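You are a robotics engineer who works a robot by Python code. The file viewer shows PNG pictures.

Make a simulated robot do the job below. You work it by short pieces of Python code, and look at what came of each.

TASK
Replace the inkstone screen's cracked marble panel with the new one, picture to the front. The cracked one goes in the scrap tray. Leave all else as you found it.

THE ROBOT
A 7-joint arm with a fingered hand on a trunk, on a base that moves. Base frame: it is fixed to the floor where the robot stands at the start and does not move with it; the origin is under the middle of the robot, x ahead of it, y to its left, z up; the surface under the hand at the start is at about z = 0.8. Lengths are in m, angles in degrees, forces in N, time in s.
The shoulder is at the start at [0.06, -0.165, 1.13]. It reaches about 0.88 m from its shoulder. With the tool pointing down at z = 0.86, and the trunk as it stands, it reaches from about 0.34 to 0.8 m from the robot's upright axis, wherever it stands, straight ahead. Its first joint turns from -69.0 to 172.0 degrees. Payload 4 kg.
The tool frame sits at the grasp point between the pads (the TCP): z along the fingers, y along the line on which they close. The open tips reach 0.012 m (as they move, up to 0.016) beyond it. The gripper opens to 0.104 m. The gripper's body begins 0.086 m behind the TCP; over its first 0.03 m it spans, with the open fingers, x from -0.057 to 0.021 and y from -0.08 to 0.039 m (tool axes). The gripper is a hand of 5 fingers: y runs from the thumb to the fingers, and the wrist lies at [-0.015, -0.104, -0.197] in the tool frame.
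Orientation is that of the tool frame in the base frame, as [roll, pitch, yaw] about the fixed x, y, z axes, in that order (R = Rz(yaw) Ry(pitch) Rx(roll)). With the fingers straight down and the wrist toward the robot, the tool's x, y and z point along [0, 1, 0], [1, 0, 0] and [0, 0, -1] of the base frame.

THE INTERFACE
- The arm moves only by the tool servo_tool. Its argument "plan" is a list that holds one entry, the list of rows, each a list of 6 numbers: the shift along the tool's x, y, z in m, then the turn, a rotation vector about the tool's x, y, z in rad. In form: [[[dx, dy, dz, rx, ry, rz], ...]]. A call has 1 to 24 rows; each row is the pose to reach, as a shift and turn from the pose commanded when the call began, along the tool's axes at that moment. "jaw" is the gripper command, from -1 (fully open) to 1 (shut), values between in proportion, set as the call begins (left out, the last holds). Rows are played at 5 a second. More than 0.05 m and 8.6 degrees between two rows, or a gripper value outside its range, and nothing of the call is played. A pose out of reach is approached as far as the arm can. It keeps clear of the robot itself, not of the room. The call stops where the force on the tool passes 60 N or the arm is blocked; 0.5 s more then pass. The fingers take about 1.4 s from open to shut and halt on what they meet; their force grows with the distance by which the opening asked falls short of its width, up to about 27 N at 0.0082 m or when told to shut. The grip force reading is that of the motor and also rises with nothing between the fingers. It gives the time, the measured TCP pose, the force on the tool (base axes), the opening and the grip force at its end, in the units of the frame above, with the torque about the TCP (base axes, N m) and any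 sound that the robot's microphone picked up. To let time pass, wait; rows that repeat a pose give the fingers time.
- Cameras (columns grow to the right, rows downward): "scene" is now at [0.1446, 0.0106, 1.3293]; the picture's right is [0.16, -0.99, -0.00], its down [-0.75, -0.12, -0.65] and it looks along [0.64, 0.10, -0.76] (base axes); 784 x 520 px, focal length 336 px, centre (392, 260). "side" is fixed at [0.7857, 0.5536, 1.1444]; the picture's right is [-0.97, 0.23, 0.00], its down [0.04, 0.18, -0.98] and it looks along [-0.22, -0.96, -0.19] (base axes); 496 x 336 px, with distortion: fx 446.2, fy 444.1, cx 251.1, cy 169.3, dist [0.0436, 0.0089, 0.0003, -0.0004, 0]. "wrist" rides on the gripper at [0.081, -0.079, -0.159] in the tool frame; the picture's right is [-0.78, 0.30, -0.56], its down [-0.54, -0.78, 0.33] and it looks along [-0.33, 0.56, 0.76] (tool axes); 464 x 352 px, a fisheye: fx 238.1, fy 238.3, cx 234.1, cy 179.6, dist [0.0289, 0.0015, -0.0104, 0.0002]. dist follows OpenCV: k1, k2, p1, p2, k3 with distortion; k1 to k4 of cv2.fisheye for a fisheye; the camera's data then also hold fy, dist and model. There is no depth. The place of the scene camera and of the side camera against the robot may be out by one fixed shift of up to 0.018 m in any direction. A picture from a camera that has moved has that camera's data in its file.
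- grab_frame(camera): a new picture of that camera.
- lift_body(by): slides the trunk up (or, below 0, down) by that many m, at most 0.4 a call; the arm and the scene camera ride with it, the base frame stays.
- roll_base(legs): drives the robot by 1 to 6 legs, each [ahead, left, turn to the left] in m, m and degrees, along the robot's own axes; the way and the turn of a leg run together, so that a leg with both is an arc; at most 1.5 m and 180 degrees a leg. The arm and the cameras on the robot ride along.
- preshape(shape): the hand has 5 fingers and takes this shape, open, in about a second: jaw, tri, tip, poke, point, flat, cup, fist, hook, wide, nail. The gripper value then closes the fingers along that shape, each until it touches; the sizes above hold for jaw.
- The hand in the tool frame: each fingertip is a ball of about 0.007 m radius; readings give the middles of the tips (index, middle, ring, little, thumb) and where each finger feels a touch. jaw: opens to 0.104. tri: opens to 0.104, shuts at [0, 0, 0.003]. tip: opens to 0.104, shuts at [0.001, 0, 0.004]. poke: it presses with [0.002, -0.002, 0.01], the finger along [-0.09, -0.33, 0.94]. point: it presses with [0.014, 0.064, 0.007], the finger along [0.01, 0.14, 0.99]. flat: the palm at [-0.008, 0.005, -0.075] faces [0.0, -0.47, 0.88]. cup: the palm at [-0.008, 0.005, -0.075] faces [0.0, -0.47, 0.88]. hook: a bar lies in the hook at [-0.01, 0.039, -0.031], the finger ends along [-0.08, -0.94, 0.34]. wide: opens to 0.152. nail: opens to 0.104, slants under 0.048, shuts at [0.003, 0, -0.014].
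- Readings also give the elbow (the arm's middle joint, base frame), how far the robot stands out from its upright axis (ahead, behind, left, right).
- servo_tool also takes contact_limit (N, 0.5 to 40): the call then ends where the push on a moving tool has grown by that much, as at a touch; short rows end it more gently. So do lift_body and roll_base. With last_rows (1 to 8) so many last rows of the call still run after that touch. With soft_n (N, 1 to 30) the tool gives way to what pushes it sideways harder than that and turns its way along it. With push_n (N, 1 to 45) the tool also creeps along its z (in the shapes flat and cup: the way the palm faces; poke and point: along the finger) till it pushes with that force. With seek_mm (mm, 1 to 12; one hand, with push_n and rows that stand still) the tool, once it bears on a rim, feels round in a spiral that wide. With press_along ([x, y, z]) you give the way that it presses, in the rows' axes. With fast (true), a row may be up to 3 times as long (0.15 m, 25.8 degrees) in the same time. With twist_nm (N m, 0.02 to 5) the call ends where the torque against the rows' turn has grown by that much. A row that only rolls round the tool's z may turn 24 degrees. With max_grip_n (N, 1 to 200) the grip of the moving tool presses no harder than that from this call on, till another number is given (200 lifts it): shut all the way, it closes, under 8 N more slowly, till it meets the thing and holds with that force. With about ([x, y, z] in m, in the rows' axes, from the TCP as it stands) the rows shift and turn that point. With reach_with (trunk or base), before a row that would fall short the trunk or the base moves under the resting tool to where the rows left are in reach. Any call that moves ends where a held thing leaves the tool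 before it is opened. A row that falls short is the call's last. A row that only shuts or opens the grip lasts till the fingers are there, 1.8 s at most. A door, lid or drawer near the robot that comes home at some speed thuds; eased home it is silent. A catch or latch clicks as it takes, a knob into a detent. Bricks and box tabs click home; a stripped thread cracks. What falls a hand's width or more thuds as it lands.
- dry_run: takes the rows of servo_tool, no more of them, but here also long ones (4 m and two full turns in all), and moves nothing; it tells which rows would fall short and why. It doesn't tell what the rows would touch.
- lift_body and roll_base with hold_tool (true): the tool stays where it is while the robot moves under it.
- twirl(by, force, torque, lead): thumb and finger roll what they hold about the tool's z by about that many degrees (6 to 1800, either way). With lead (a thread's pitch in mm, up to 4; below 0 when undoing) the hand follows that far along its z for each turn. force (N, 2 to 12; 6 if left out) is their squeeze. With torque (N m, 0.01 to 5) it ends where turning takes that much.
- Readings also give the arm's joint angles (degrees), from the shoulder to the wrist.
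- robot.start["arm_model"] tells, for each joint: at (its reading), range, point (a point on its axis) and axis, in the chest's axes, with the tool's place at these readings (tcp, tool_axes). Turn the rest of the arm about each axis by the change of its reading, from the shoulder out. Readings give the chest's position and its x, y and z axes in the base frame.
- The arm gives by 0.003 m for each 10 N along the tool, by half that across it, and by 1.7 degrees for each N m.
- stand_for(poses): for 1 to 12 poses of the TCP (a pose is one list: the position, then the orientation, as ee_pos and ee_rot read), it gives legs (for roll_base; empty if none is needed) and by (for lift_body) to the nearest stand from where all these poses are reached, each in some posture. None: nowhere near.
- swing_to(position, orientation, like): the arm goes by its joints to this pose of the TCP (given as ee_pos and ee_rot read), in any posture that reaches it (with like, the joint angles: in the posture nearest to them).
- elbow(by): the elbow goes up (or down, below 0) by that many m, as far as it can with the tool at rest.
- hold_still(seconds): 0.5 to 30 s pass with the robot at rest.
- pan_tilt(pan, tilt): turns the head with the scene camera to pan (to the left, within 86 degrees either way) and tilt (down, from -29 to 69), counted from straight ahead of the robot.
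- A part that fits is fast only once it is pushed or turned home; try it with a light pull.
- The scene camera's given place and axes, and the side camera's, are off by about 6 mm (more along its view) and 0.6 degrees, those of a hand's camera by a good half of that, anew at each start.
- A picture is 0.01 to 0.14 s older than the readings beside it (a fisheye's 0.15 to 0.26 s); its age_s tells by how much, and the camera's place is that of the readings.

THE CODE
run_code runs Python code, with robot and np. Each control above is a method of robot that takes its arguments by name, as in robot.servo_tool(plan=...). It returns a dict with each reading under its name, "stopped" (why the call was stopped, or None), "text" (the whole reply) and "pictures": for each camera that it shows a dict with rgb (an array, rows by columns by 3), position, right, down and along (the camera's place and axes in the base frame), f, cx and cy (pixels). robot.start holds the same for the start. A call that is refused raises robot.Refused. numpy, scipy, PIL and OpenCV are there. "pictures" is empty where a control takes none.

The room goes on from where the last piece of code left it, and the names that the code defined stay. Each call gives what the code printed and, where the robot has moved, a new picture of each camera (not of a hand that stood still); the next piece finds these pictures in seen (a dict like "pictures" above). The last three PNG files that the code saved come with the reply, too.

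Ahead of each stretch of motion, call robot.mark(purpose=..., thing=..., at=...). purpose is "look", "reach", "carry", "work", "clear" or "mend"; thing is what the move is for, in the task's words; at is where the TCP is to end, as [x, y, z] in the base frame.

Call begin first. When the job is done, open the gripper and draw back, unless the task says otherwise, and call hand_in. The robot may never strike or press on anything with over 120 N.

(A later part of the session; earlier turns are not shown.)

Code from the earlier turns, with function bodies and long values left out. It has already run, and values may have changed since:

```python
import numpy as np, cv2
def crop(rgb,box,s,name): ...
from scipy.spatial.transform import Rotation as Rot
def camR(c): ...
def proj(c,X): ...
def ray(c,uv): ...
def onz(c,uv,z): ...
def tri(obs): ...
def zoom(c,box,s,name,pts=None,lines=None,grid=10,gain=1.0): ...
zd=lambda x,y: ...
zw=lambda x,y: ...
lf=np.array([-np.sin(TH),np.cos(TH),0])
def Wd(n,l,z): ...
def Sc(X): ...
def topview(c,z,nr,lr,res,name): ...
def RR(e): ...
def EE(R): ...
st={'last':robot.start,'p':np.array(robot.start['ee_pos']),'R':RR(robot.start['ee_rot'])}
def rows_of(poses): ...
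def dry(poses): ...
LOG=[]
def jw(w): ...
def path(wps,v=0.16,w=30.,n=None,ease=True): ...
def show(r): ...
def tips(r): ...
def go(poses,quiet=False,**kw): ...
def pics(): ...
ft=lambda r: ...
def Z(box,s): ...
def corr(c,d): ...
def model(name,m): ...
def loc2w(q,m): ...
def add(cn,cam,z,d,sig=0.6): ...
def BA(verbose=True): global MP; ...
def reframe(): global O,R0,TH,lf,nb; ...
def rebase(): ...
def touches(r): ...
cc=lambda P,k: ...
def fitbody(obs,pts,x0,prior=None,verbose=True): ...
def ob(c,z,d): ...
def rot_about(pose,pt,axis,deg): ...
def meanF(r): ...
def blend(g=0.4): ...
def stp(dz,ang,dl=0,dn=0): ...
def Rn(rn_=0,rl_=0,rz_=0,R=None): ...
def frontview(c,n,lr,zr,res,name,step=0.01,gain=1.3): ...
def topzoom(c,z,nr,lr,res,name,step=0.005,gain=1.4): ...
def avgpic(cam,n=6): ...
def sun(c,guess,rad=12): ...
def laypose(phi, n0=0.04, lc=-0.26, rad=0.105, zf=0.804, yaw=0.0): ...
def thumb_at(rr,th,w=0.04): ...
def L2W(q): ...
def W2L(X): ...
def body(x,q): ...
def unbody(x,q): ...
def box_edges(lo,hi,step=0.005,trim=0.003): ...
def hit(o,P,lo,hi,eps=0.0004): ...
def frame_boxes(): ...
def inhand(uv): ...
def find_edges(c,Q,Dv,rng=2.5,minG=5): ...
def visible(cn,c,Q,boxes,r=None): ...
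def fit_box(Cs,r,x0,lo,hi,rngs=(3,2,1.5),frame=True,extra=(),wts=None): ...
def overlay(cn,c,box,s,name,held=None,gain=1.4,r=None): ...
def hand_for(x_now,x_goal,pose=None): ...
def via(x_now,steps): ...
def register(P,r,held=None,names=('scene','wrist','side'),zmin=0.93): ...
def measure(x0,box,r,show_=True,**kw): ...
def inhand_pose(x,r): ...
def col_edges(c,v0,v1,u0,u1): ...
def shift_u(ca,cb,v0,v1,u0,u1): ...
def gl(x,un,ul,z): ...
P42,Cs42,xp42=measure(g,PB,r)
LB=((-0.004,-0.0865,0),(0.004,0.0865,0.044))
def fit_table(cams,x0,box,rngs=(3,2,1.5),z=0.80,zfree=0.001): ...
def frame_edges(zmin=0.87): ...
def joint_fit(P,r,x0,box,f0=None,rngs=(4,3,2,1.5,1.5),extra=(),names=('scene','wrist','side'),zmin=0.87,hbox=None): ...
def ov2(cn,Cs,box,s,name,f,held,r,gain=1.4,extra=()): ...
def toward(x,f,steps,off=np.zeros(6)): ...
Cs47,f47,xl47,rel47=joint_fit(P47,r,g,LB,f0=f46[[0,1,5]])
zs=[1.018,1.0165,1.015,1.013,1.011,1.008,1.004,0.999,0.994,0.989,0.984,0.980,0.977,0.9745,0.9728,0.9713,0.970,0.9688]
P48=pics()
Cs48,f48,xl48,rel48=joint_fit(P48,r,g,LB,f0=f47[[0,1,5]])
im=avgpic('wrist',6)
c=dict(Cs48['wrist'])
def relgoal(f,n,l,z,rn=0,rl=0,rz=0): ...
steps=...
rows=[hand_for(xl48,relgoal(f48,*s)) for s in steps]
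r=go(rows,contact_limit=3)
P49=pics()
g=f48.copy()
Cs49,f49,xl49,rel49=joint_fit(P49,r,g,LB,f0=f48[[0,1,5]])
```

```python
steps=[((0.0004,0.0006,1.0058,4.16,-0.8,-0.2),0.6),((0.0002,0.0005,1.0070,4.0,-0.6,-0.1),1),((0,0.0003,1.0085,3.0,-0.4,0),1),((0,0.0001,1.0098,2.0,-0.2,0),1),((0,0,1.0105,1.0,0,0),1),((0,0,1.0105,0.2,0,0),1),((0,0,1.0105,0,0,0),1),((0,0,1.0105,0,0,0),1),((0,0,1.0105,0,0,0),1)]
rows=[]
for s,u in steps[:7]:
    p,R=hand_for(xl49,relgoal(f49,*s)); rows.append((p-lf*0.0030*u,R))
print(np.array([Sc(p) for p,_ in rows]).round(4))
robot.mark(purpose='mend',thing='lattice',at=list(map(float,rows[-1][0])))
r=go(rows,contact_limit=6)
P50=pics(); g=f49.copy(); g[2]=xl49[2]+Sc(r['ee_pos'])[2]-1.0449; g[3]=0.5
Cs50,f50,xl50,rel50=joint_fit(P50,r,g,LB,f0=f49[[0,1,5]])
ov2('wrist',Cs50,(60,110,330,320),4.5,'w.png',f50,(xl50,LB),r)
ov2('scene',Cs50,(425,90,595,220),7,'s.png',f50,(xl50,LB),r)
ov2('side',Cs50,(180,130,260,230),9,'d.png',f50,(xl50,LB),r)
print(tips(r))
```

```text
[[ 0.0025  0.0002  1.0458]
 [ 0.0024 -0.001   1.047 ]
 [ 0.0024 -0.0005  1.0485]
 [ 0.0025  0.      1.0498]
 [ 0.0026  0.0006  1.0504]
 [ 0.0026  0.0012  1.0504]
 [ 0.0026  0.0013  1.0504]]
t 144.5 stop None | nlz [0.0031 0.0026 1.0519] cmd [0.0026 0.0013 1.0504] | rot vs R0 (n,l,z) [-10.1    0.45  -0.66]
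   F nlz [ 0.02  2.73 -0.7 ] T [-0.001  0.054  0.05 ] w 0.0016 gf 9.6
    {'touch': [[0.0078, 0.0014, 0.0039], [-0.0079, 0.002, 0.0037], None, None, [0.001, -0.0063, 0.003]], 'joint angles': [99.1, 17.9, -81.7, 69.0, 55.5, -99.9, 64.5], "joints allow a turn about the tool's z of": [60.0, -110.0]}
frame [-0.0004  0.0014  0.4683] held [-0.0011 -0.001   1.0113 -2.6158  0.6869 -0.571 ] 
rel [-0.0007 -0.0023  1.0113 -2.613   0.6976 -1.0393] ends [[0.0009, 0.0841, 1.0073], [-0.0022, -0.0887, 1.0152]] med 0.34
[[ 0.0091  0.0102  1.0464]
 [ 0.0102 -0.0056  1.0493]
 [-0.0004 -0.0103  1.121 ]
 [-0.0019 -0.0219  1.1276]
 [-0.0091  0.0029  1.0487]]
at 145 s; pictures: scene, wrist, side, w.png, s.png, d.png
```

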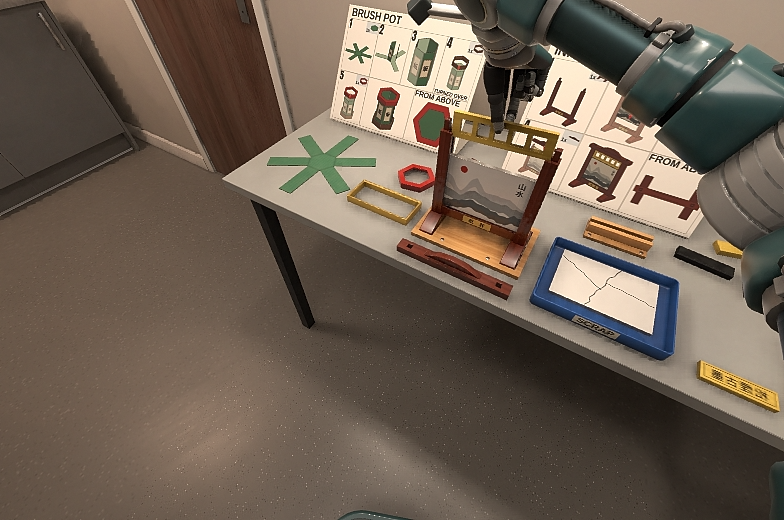

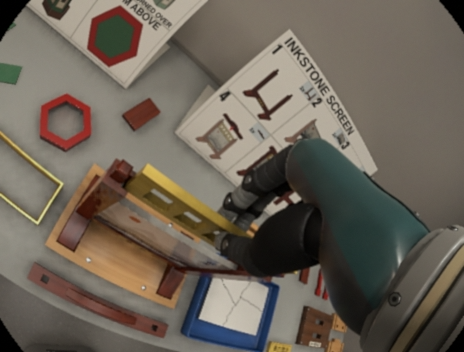

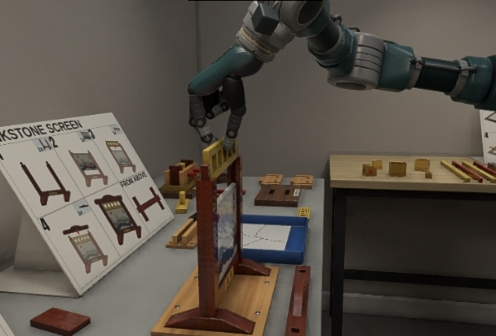

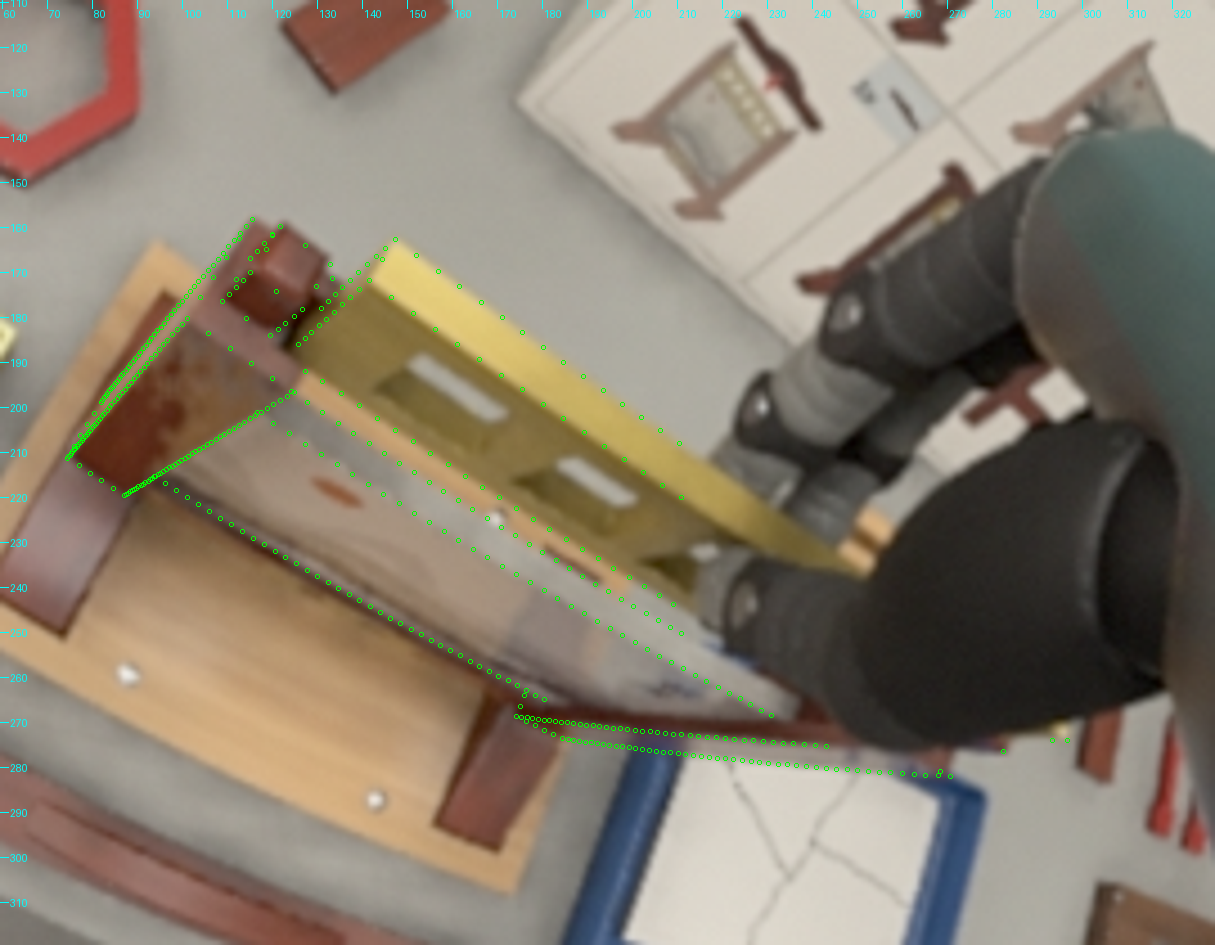

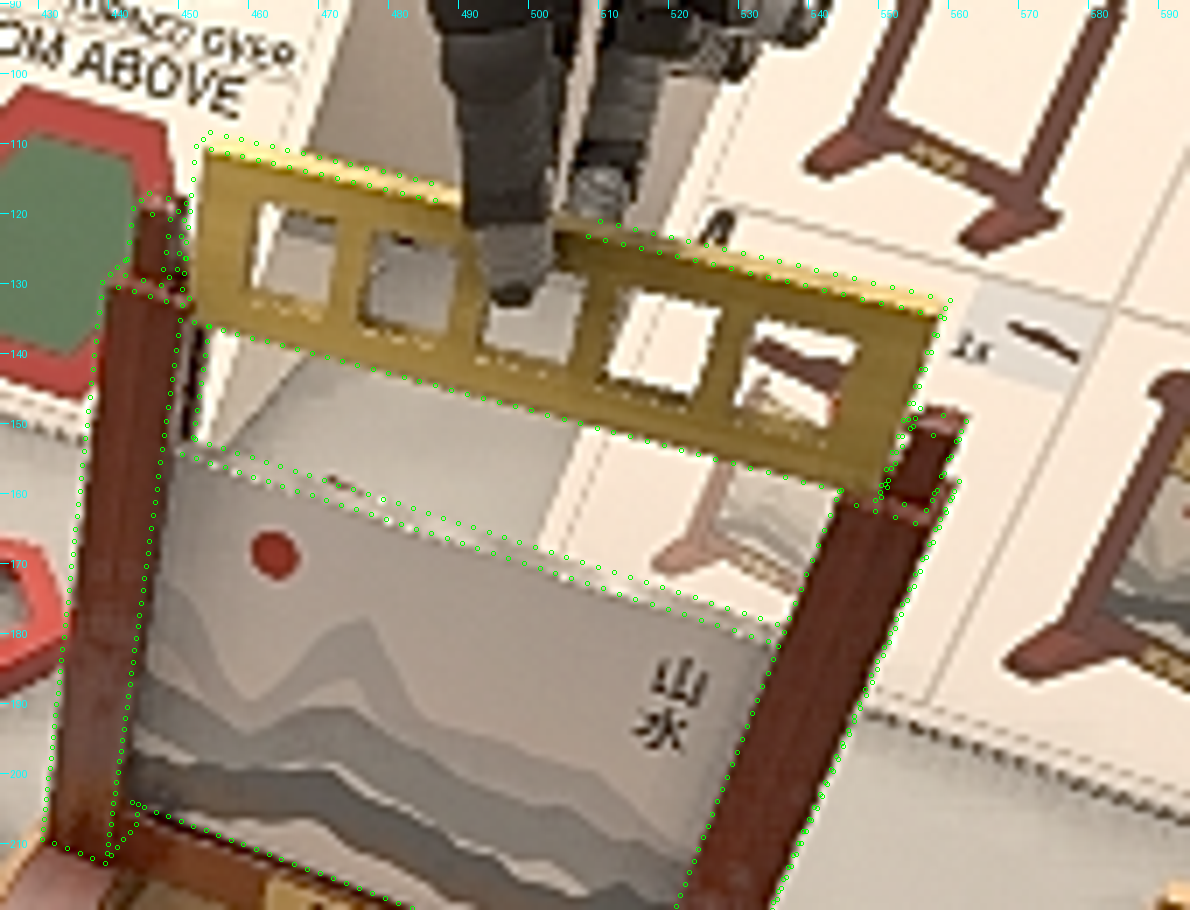

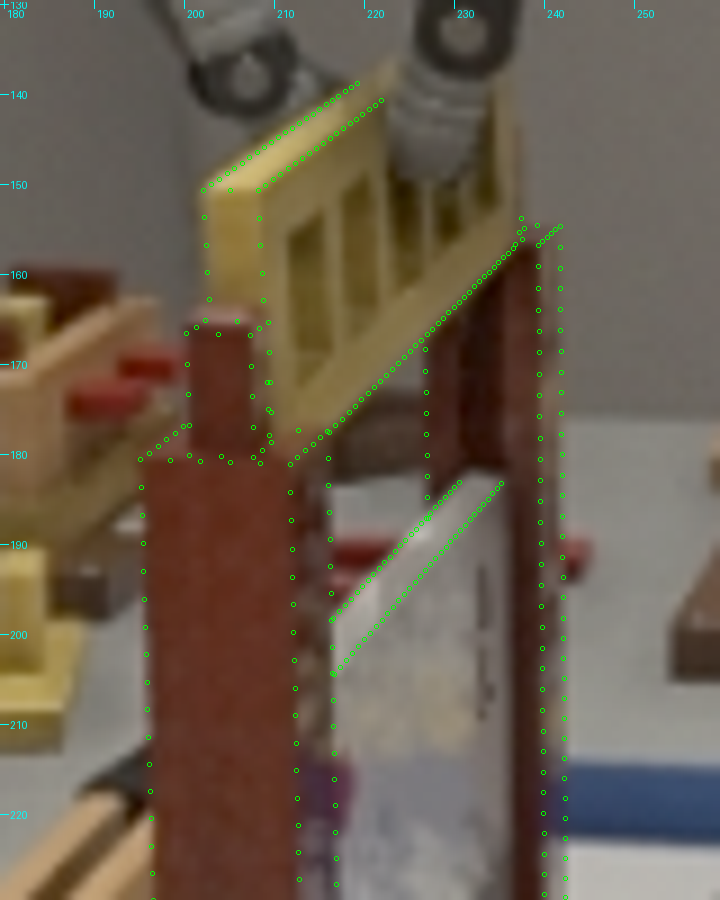

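```python
steps=[((-0.0003,-0.0012,1.0113,-2.6,0.5,-0.6),0.6),((0.0001,-0.0001,1.0112,-2.5,0.2,-0.1),1),((0.0002,0,1.0103,-1.9,0,0.1),1),((0.0002,0,1.0092,-1.2,0,0.1),1),((0.0001,0,1.0081,-0.5,0,0.1),1),((0,0,1.0068,0,0,0),1),((0,0,1.005,0.1,0,0),1)]
rows=[]
for s,u in steps:
    p,R=hand_for(xl50,relgoal(f50,*s)); rows.append((p+lf*0.0008*u,R))
print(np.array([Sc(p) for p,_ in rows]).round(4))
robot.mark(purpose='mend',thing='lattice',at=list(map(float,rows[-1][0])))
r=go(rows,contact_limit=6)
P51=pics(); g=f50.copy(); g[2]=xl50[2]+Sc(r['ee_pos'])[2]-1.0519; g[3]=0
Cs51,f51,xl51,rel51=joint_fit(P51,r,g,LB,f0=f50[[0,1,5]])
ov2('wrist',Cs51,(60,110,330,320),4.5,'w.png',f51,(xl51,LB),r)
ov2('scene',Cs51,(425,90,595,220),7,'s.png',f51,(xl51,LB),r)
ov2('side',Cs51,(180,130,260,230),9,'d.png',f51,(xl51,LB),r)
print(tips(r))
```

```text
[[0.0029 0.003  1.0504]
 [0.003  0.0043 1.0503]
 [0.003  0.004  1.0495]
 [0.003  0.0036 1.0484]
 [0.0029 0.0031 1.0473]
 [0.0028 0.0027 1.046 ]
 [0.0028 0.0027 1.0442]]
t 146.8 stop None | nlz [0.0036 0.0047 1.0432] cmd [0.0028 0.0027 1.0442] | rot vs R0 (n,l,z) [-7.4  -0.22  0.28]
   F nlz [-0.08 -2.1   0.7 ] T [-0.037 -0.016 -0.04 ] w 0.001 gf 10.4
    {'touch': [[0.0092, 0.002, 0.004], [-0.0076, 0.0023, 0.0039], None, None, [0.0011, -0.0065, 0.0033]], 'joint angles': [97.8, 19.6, -80.7, 71.6, 55.1, -98.0, 66.0], "joints allow a turn about the tool's z of": [60.0, -110.0]}
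frame [-0.0005  0.0017  0.4505] held [-0.0002  0.0021  1.004   0.3376  0.6697  0.6289] 
rel [0.0003 0.0004 1.004  0.3402 0.6683 0.1784] ends [[0.0, 0.0869, 1.0045], [0.0006, -0.0861, 1.0035]] med 0.31
[[ 0.01    0.0133  1.0377]
 [ 0.0109 -0.0032  1.0403]
 [-0.0003 -0.0114  1.1115]
 [-0.0017 -0.0233  1.1176]
 [-0.0086  0.0051  1.0399]]
at 147 s; pictures: scene, wrist, side, w.png, s.png, d.png
```

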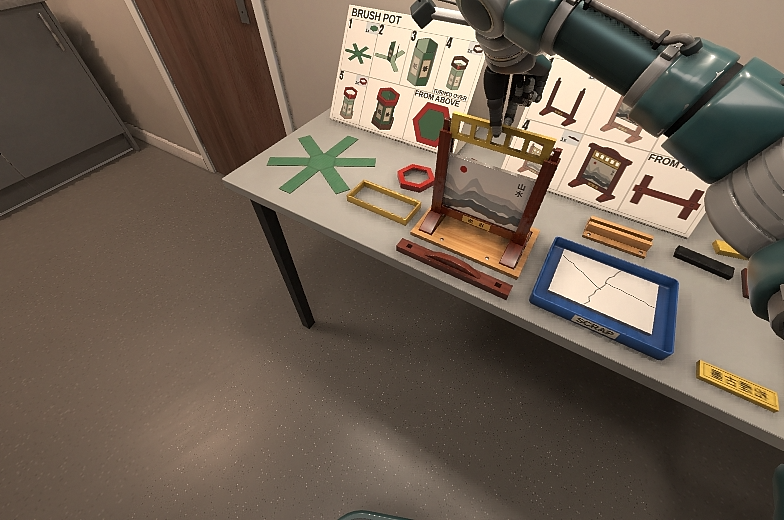

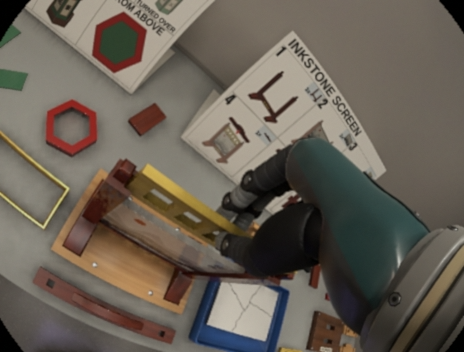

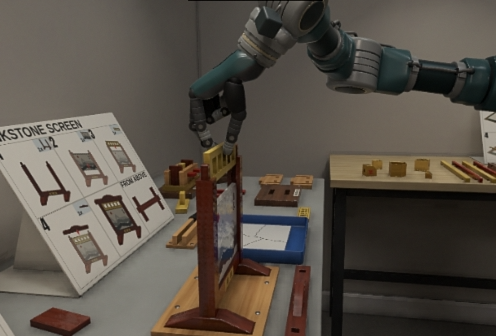

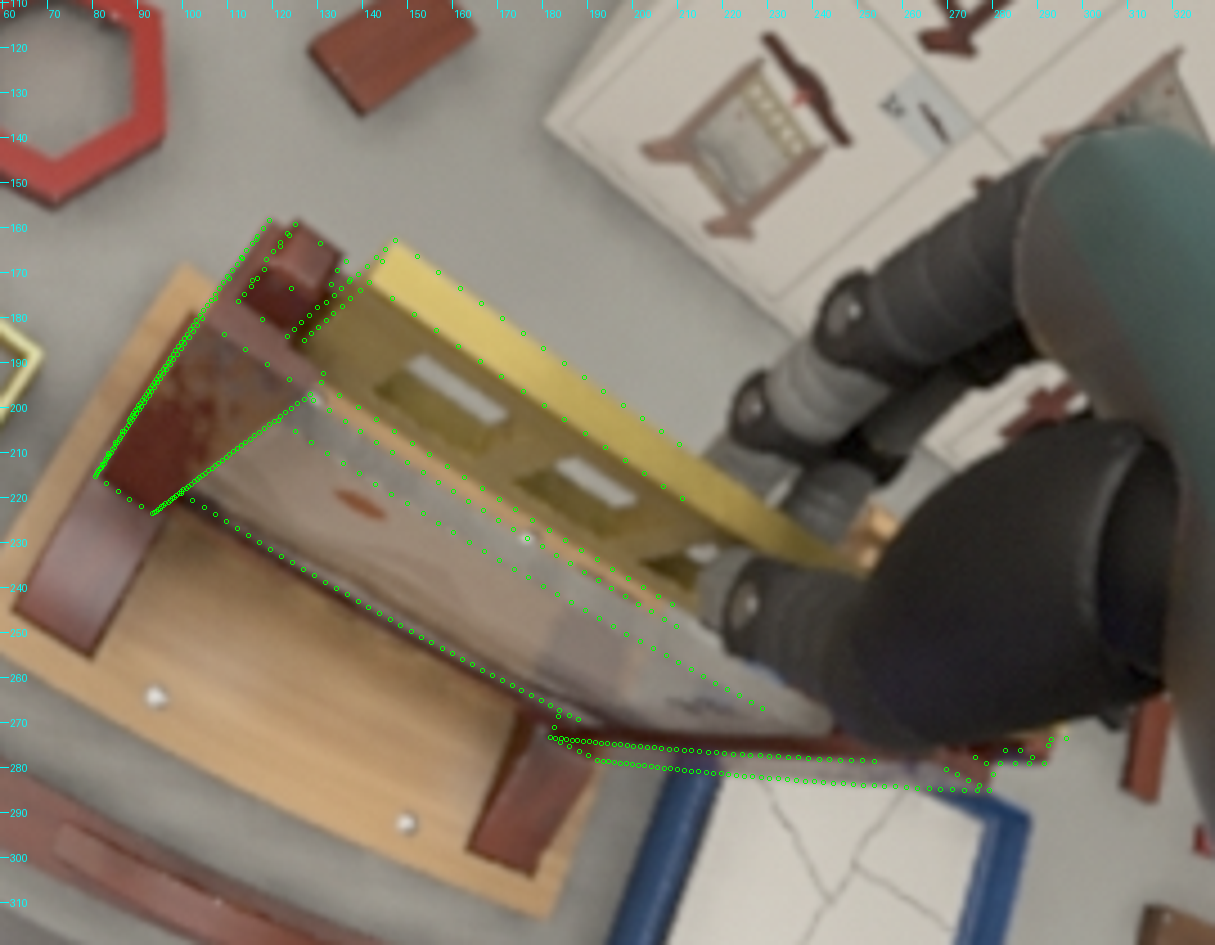

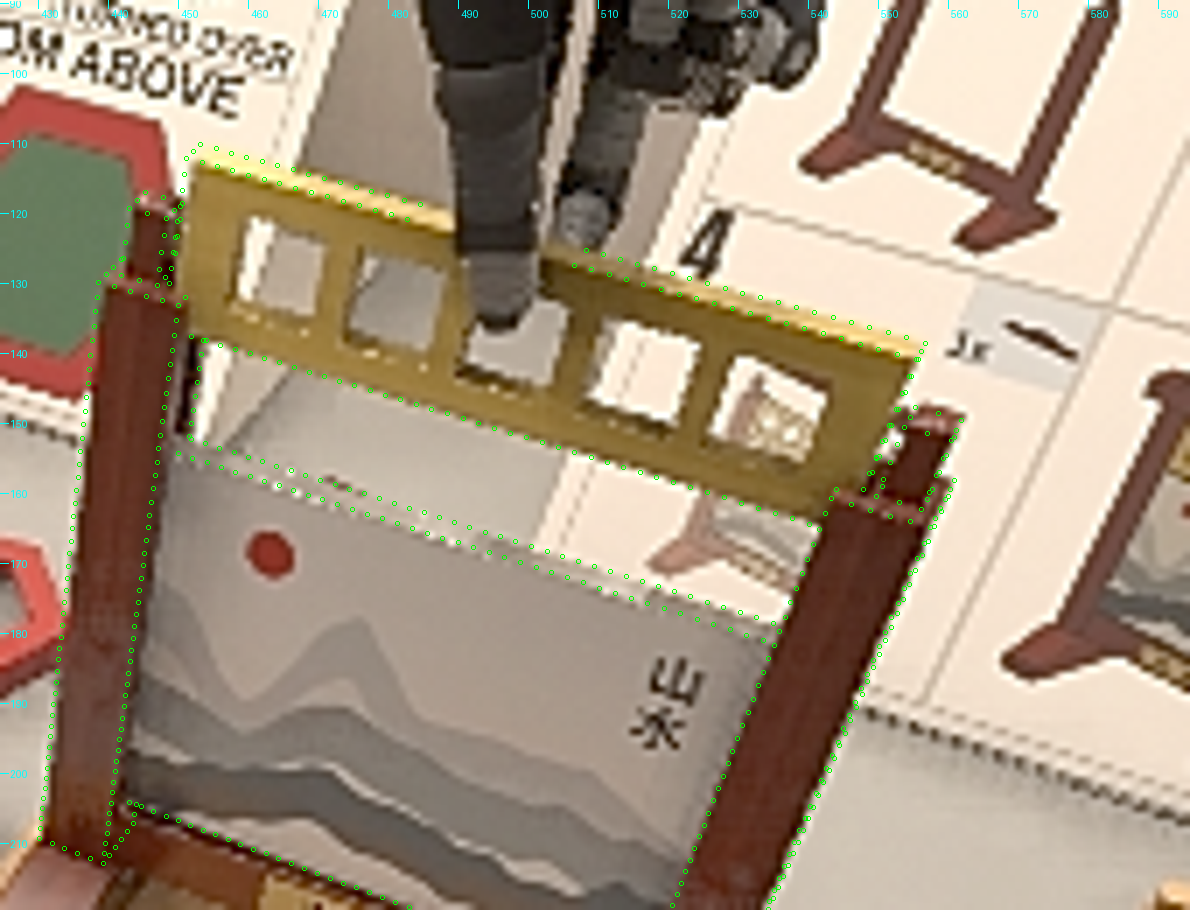

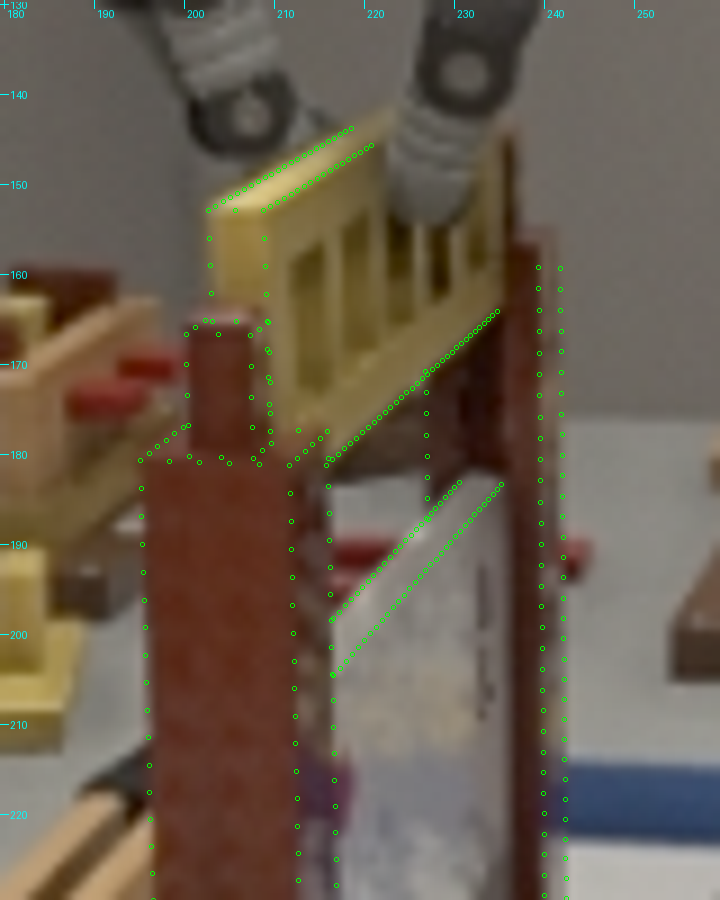

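```python
zs=[1.0035,1.002,0.999,0.995,0.991,0.987,0.983,0.9795,0.9765,0.974,0.9724,0.971,0.9698,0.9688]
rows=[]
for i,z in enumerate(zs):
    u=min(1,0.7*(i+1)); s=rel51*(1-u); s[2]=z
    p,R=hand_for(xl51,relgoal(f51,*s)); rows.append((p-lf*0.0012*u,R))
print(np.array([Sc(p) for p,_ in rows]).round(4)[[0,1,-1]])
robot.mark(purpose='carry',thing='lattice',at=list(map(float,rows[-1][0])))
r=go(rows,contact_limit=5)
P52=pics(); g=f51.copy(); g[2]=xl51[2]+Sc(r['ee_pos'])[2]-1.0432; g[3]=0
Cs52,f52,xl52,rel52=joint_fit(P52,r,g,LB,f0=f51[[0,1,5]])
ov2('wrist',Cs52,(60,110,330,320),4.5,'w.png',f52,(xl52,LB),r)
zoom(Cs52['scene'],(425,90,595,220),7,'s.png')
ov2('side',Cs52,(180,130,260,230),9,'d.png',f52,(xl52,LB),r)
print(tips(r))
```

```text
[[0.0023 0.0017 1.0438]
 [0.002  0.0013 1.0423]
 [0.002  0.0013 1.0091]]
t 149.9 stop None | nlz [0.0026 0.0032 1.0109] cmd [0.002  0.0013 1.0091] | rot vs R0 (n,l,z) [-7.6  -0.72  0.32]
   F nlz [ 1.01 -0.33  2.1 ] T [ 0.014  0.017 -0.04 ] w 0.0011 gf 10.5
    {'touch': [[0.0092, 0.0015, 0.0037], [-0.0078, 0.0021, 0.0035], None, None, [0.0008, -0.0055, 0.0025]], 'joint angles': [94.5, 20.7, -81.6, 74.5, 52.6, -96.5, 68.7], "joints allow a turn about the tool's z of": [70.0, -110.0]}
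frame [-0.0004  0.0015  0.4712] held [-0.0006  0.0042  0.9706  0.035  -0.1551  0.4458] 
rel [-0.0002  0.0027  0.9706  0.0344 -0.1553 -0.0254] ends [[-0.0001, 0.0892, 0.9706], [-0.0002, -0.0838, 0.9705]] med 0.32
[[ 0.009   0.0118  1.0054]
 [ 0.0099 -0.0047  1.0081]
 [-0.0019 -0.0127  1.0793]
 [-0.0033 -0.0246  1.0854]
 [-0.0095  0.0035  1.0075]]
at 150 s; pictures: scene, wrist, side, w.png, s.png, d.png
```

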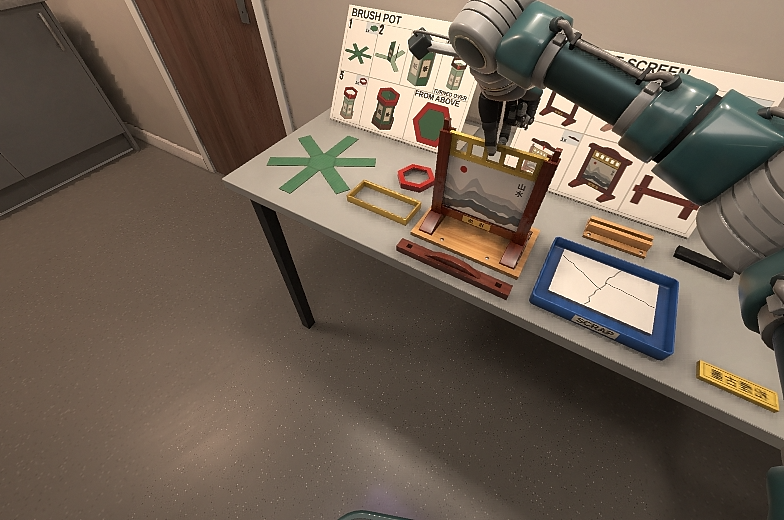

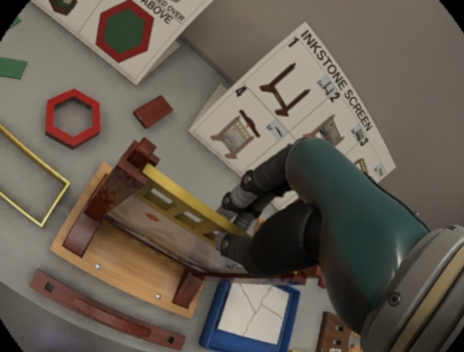

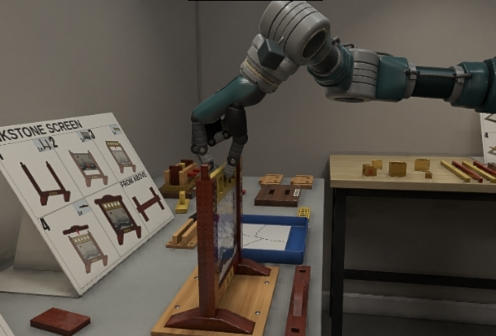

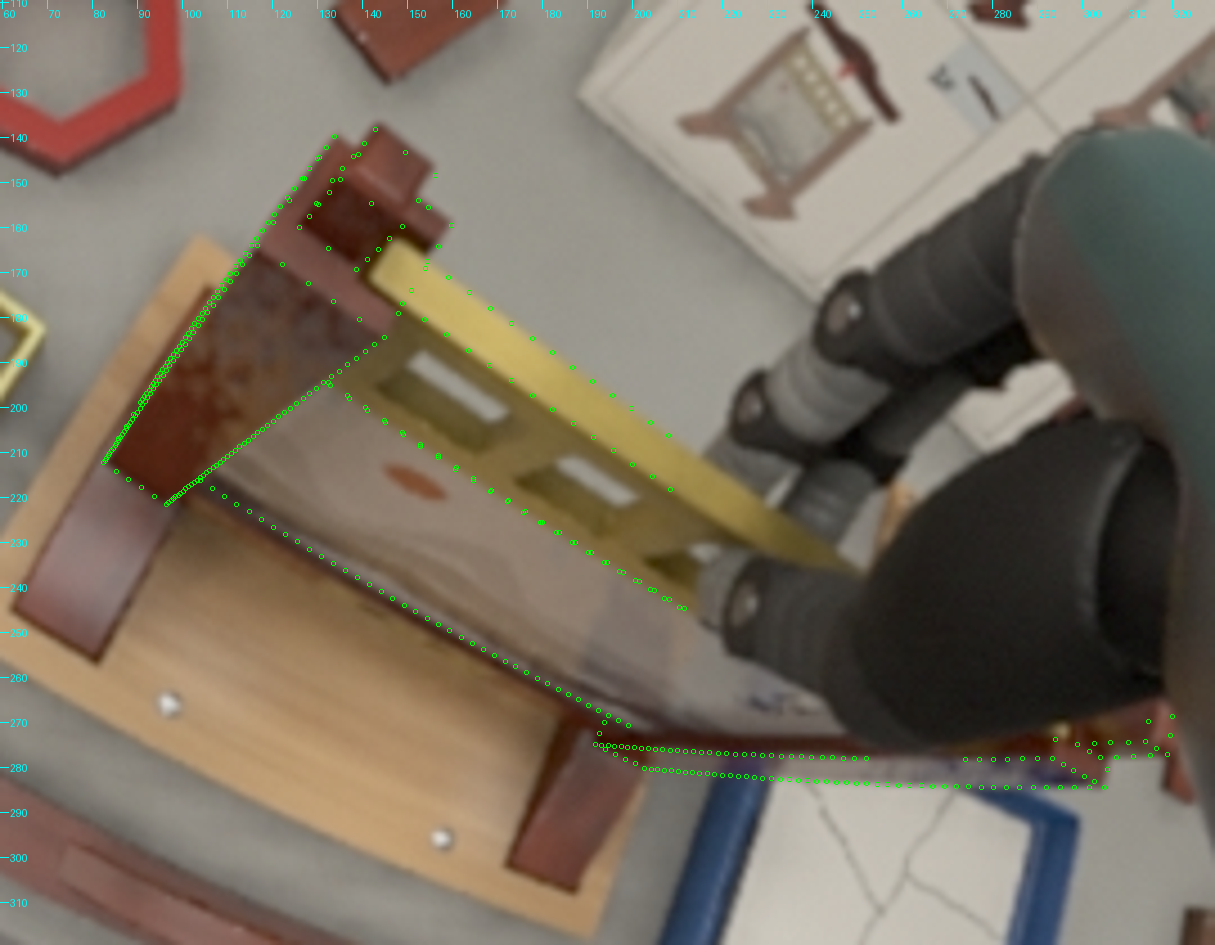

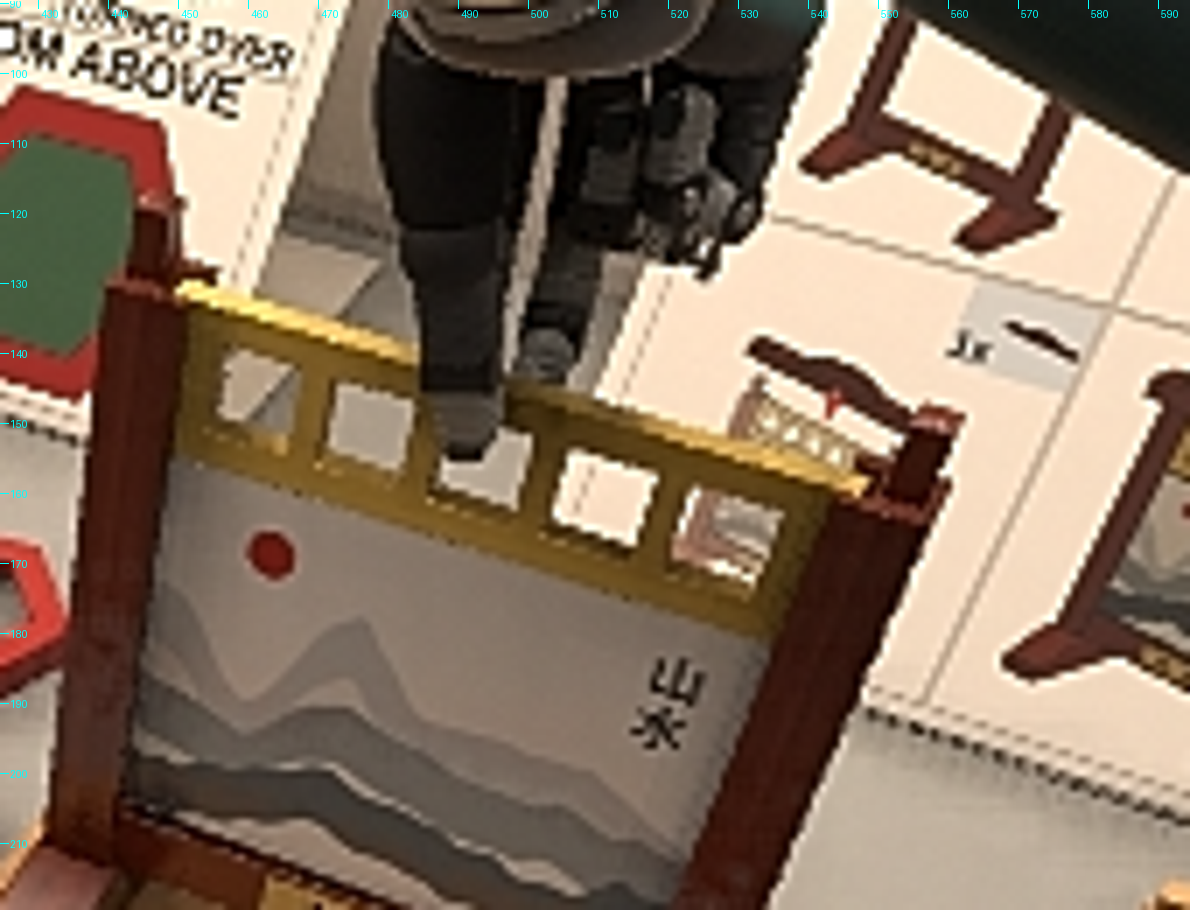

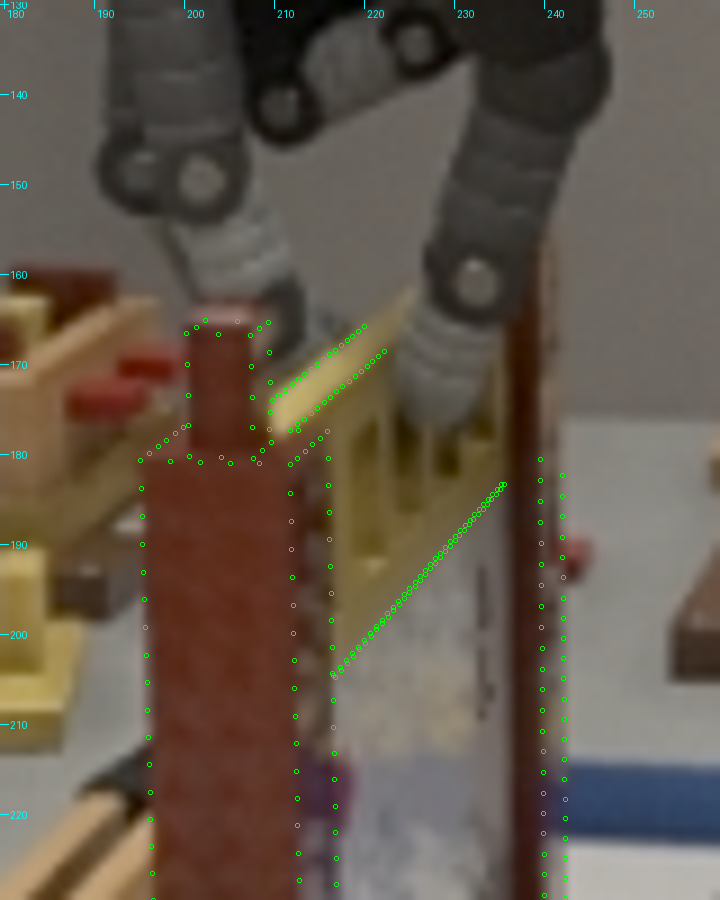

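```python
RB=((-0.0128,-0.1172,0),(0.0128,0.1172,0.015))
xr0=np.array([-0.115,0.003,0.80,0,0,0])
r=st['last']
xr_s=fit_table([('scene',Cs52['scene'],r)],xr0,RB,zfree=1e-4)
xr_w=fit_table([('wrist',Cs52['wrist'],r)],xr0,RB,zfree=1e-4)
xr=fit_table([('wrist',Cs52['wrist'],r),('scene',Cs52['scene'],r),('side',Cs52['side'],r)],xr0,RB,zfree=1e-4)
pts=L2W(body(xr,box_edges(*RB,0.008,0.0)[:,:3]))
zoom(Cs52['scene'],(385,225,525,310),9,'a.png',pts=pts)
zoom(Cs52['wrist'],(20,255,200,352),7,'b.png',pts=pts)
zoom(Cs52['side'],(265,250,335,336),10,'c.png',gain=2)
for rr in LOG:
    p=Sc(rr['ee_pos'])
    if p[2]<0.83 and p[0]<-0.09 and abs(p[1])<0.05: print(rr['t'],p.round(4),rr['gripper_width'],rr['gripper_force'],rr.get('touch'),tips(rr)[[0,1,4]].round(4).tolist())
```

```text
pose [-0.1212  0.0002  0.8058  0.002  -0.0122  0.5204] n [189] med err 0.06710148492891757
pose [-0.1176  0.0041  0.8    -0.0026 -0.0132  0.5258] n [179] med err 0.2413667062865617
pose [-0.1166  0.0004  0.8    -0.1816 -0.0033  0.3581] n [178, 188, 161] med err 0.22743977510060828
30.8 [-0.1129 -0.0006  0.8262] 0.0155 26.9 [[0.0092, 0.0102, 0.0038], [-0.0068, 0.0099, 0.0028], None, None, [0.0022, -0.0157, 0.0035]] [[-0.0981, 0.0073, 0.8221], [-0.0995, -0.009, 0.8207], [-0.1322, 0.0028, 0.8239]]
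32.6 [-0.1121 -0.0009  0.8117] 0.0182 15.0 [[0.0099, 0.0104, 0.0038], [-0.0093, 0.0113, 0.0043], None, None, [0.0011, -0.0147, 0.0028]] [[-0.0968, 0.0095, 0.8082], [-0.097, -0.0092, 0.8073], [-0.132, 0.0, 0.809]]
34.3 [-0.1134  0.0008  0.8132] 0.0435 0.1 [None, [-0.0094, 0.0412, 0.0024], None, None, None] [[-0.0854, 0.0107, 0.8103], [-0.0839, -0.0081, 0.8103], [-0.142, 0.0011, 0.81]]
at 150 s; pictures: a.png, b.png, c.png
```

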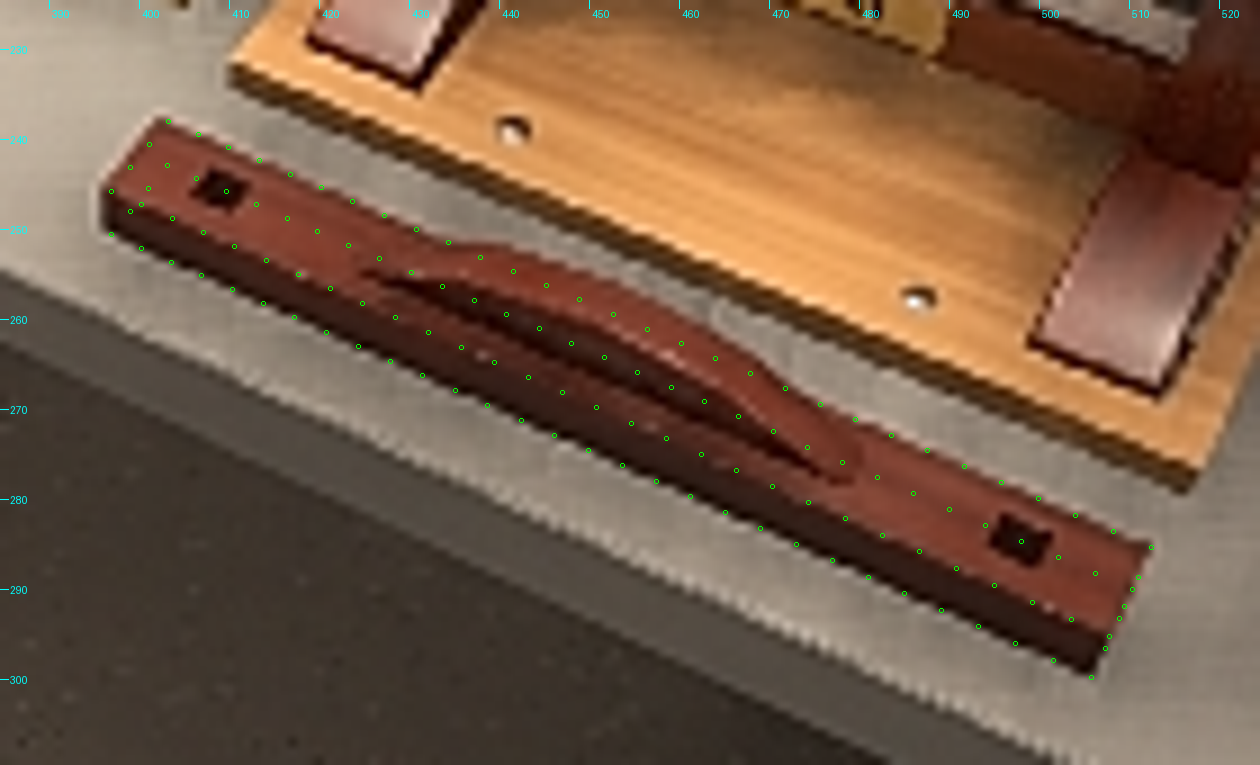

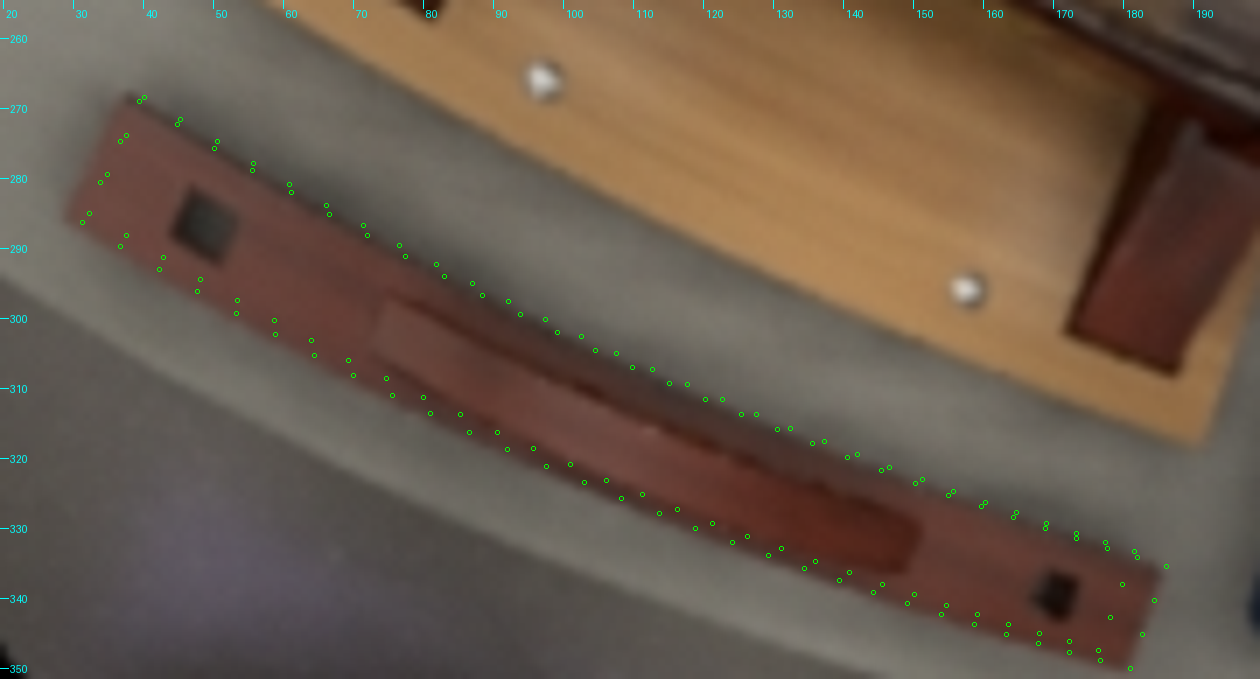

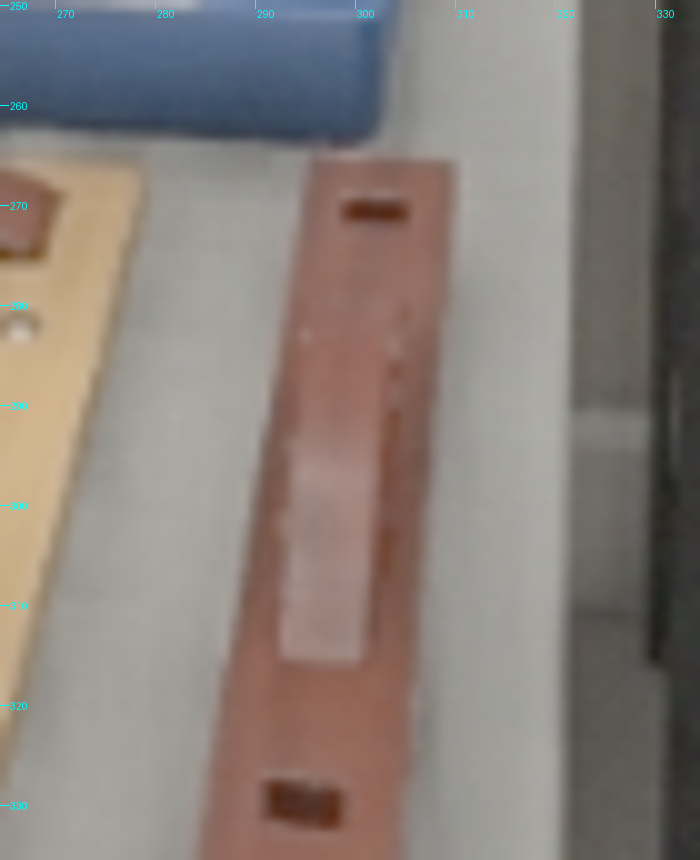

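```python
robot.mark(purpose='clear',thing='lattice',at=list(map(float,Wd(-0.005,0.002,1.04))))
r=go([(st['p'].copy(),st['R'].copy())],jaw=jw(0.036))
Rr0=Rn(0,0,0.4)
wps=[(Wd(0.002,0.0015,1.028),Rn(-6.5,-0.6,0.3)),(Wd(-0.012,0.002,1.042),Rn(-5,-0.4,0.3)),(Wd(-0.07,0.002,1.03),Rn(-2.5,0,0.4)),(Wd(-0.110,0.002,0.95),Rr0),(Wd(-0.1155,0.002,0.87),Rr0),(Wd(-0.116,0.002,0.843),Rr0)]
rows=path(wps,v=0.13)
print(len(rows)); print(np.array([Sc(p) for p,_ in rows]).round(3))
robot.mark(purpose='reach',thing='top rail',at=list(map(float,rows[-1][0])))
r=go(rows)
P53=pics()
xr_w=fit_table([('wrist',cc(P53,'wrist'),r)],xr,RB,zfree=1e-4)
xr_d=fit_table([('side',cc(P53,'side'),r),('scene',cc(P53,'scene'),r)],xr,RB,zfree=1e-4)
print('rel',xr_w[:3]-Sc(r['ee_pos']))
zoom(cc(P53,'wrist'),(80,120,340,340),4.5,'w.png',pts=L2W(body(xr_w,box_edges(*RB,0.008,0.0)[:,:3])))
zoom(cc(P53,'side'),(255,230,345,336),9,'d.png',gain=2)
print(tips(r))
```

```text
t 152.4 stop None | nlz [0.0039 0.0023 1.0095] cmd [0.002  0.0013 1.0091] | rot vs R0 (n,l,z) [-7.5  -0.72  0.31]
   F nlz [-0.01 -0.22 -0.2 ] T [-0.01  -0.026  0.01 ] w 0.0348 gf 0.1
    {'mean force': [0.08, -0.22, 0.49], 'joint angles': [94.4, 20.8, -81.5, 74.5, 52.6, -96.4, 68.5], "joints allow a turn about the tool's z of": [70.0, -110.0]}
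15
[[ 0.002  0.001  1.015]
 [ 0.002  0.001  1.027]
 [-0.01   0.002  1.041]
 [-0.033  0.002  1.04 ]
 [-0.06   0.002  1.034]
 [-0.077  0.002  1.025]
 [-0.092  0.002  1.005]
 [-0.103  0.002  0.979]
 [-0.11   0.002  0.953]
 [-0.112  0.002  0.929]
 [-0.114  0.002  0.903]
 [-0.115  0.002  0.879]
 [-0.116  0.002  0.86 ]
 [-0.116  0.002  0.848]
 [-0.116  0.002  0.843]]
t 155.7 stop None | nlz [-0.1158  0.0027  0.8418] cmd [-0.116  0.002  0.843] | rot vs R0 (n,l,z) [-0.2  -0.2   0.27]
   F nlz [-0.7   0.35 -0.6 ] T [ 0.017 -0.014  0.   ] w 0.0348 gf 0.0
    {'joint angles': [76.9, 27.6, -87.6, 102.1, 40.9, -93.7, 96.4], "joints allow a turn about the tool's z of": [100.0, -230.0]}
pose [-0.1176 -0.0029  0.8     1.8854 -0.0066  0.9513] n [102] med err 0.09915744487711209
pose [-0.1162  0.0005  0.8011 -0.0299 -1.6543  0.4272] n [86, 171] med err 0.11695897205406786
rel [-0.0018 -0.0056 -0.0418]
[[-0.0913  0.0118  0.8386]
 [-0.0913 -0.0049  0.8381]
 [-0.1236 -0.0225  0.8969]
 [-0.1237 -0.0327  0.9043]
 [-0.1425  0.0029  0.8385]]
at 156 s; pictures: scene, wrist, side, w.png, d.png
```

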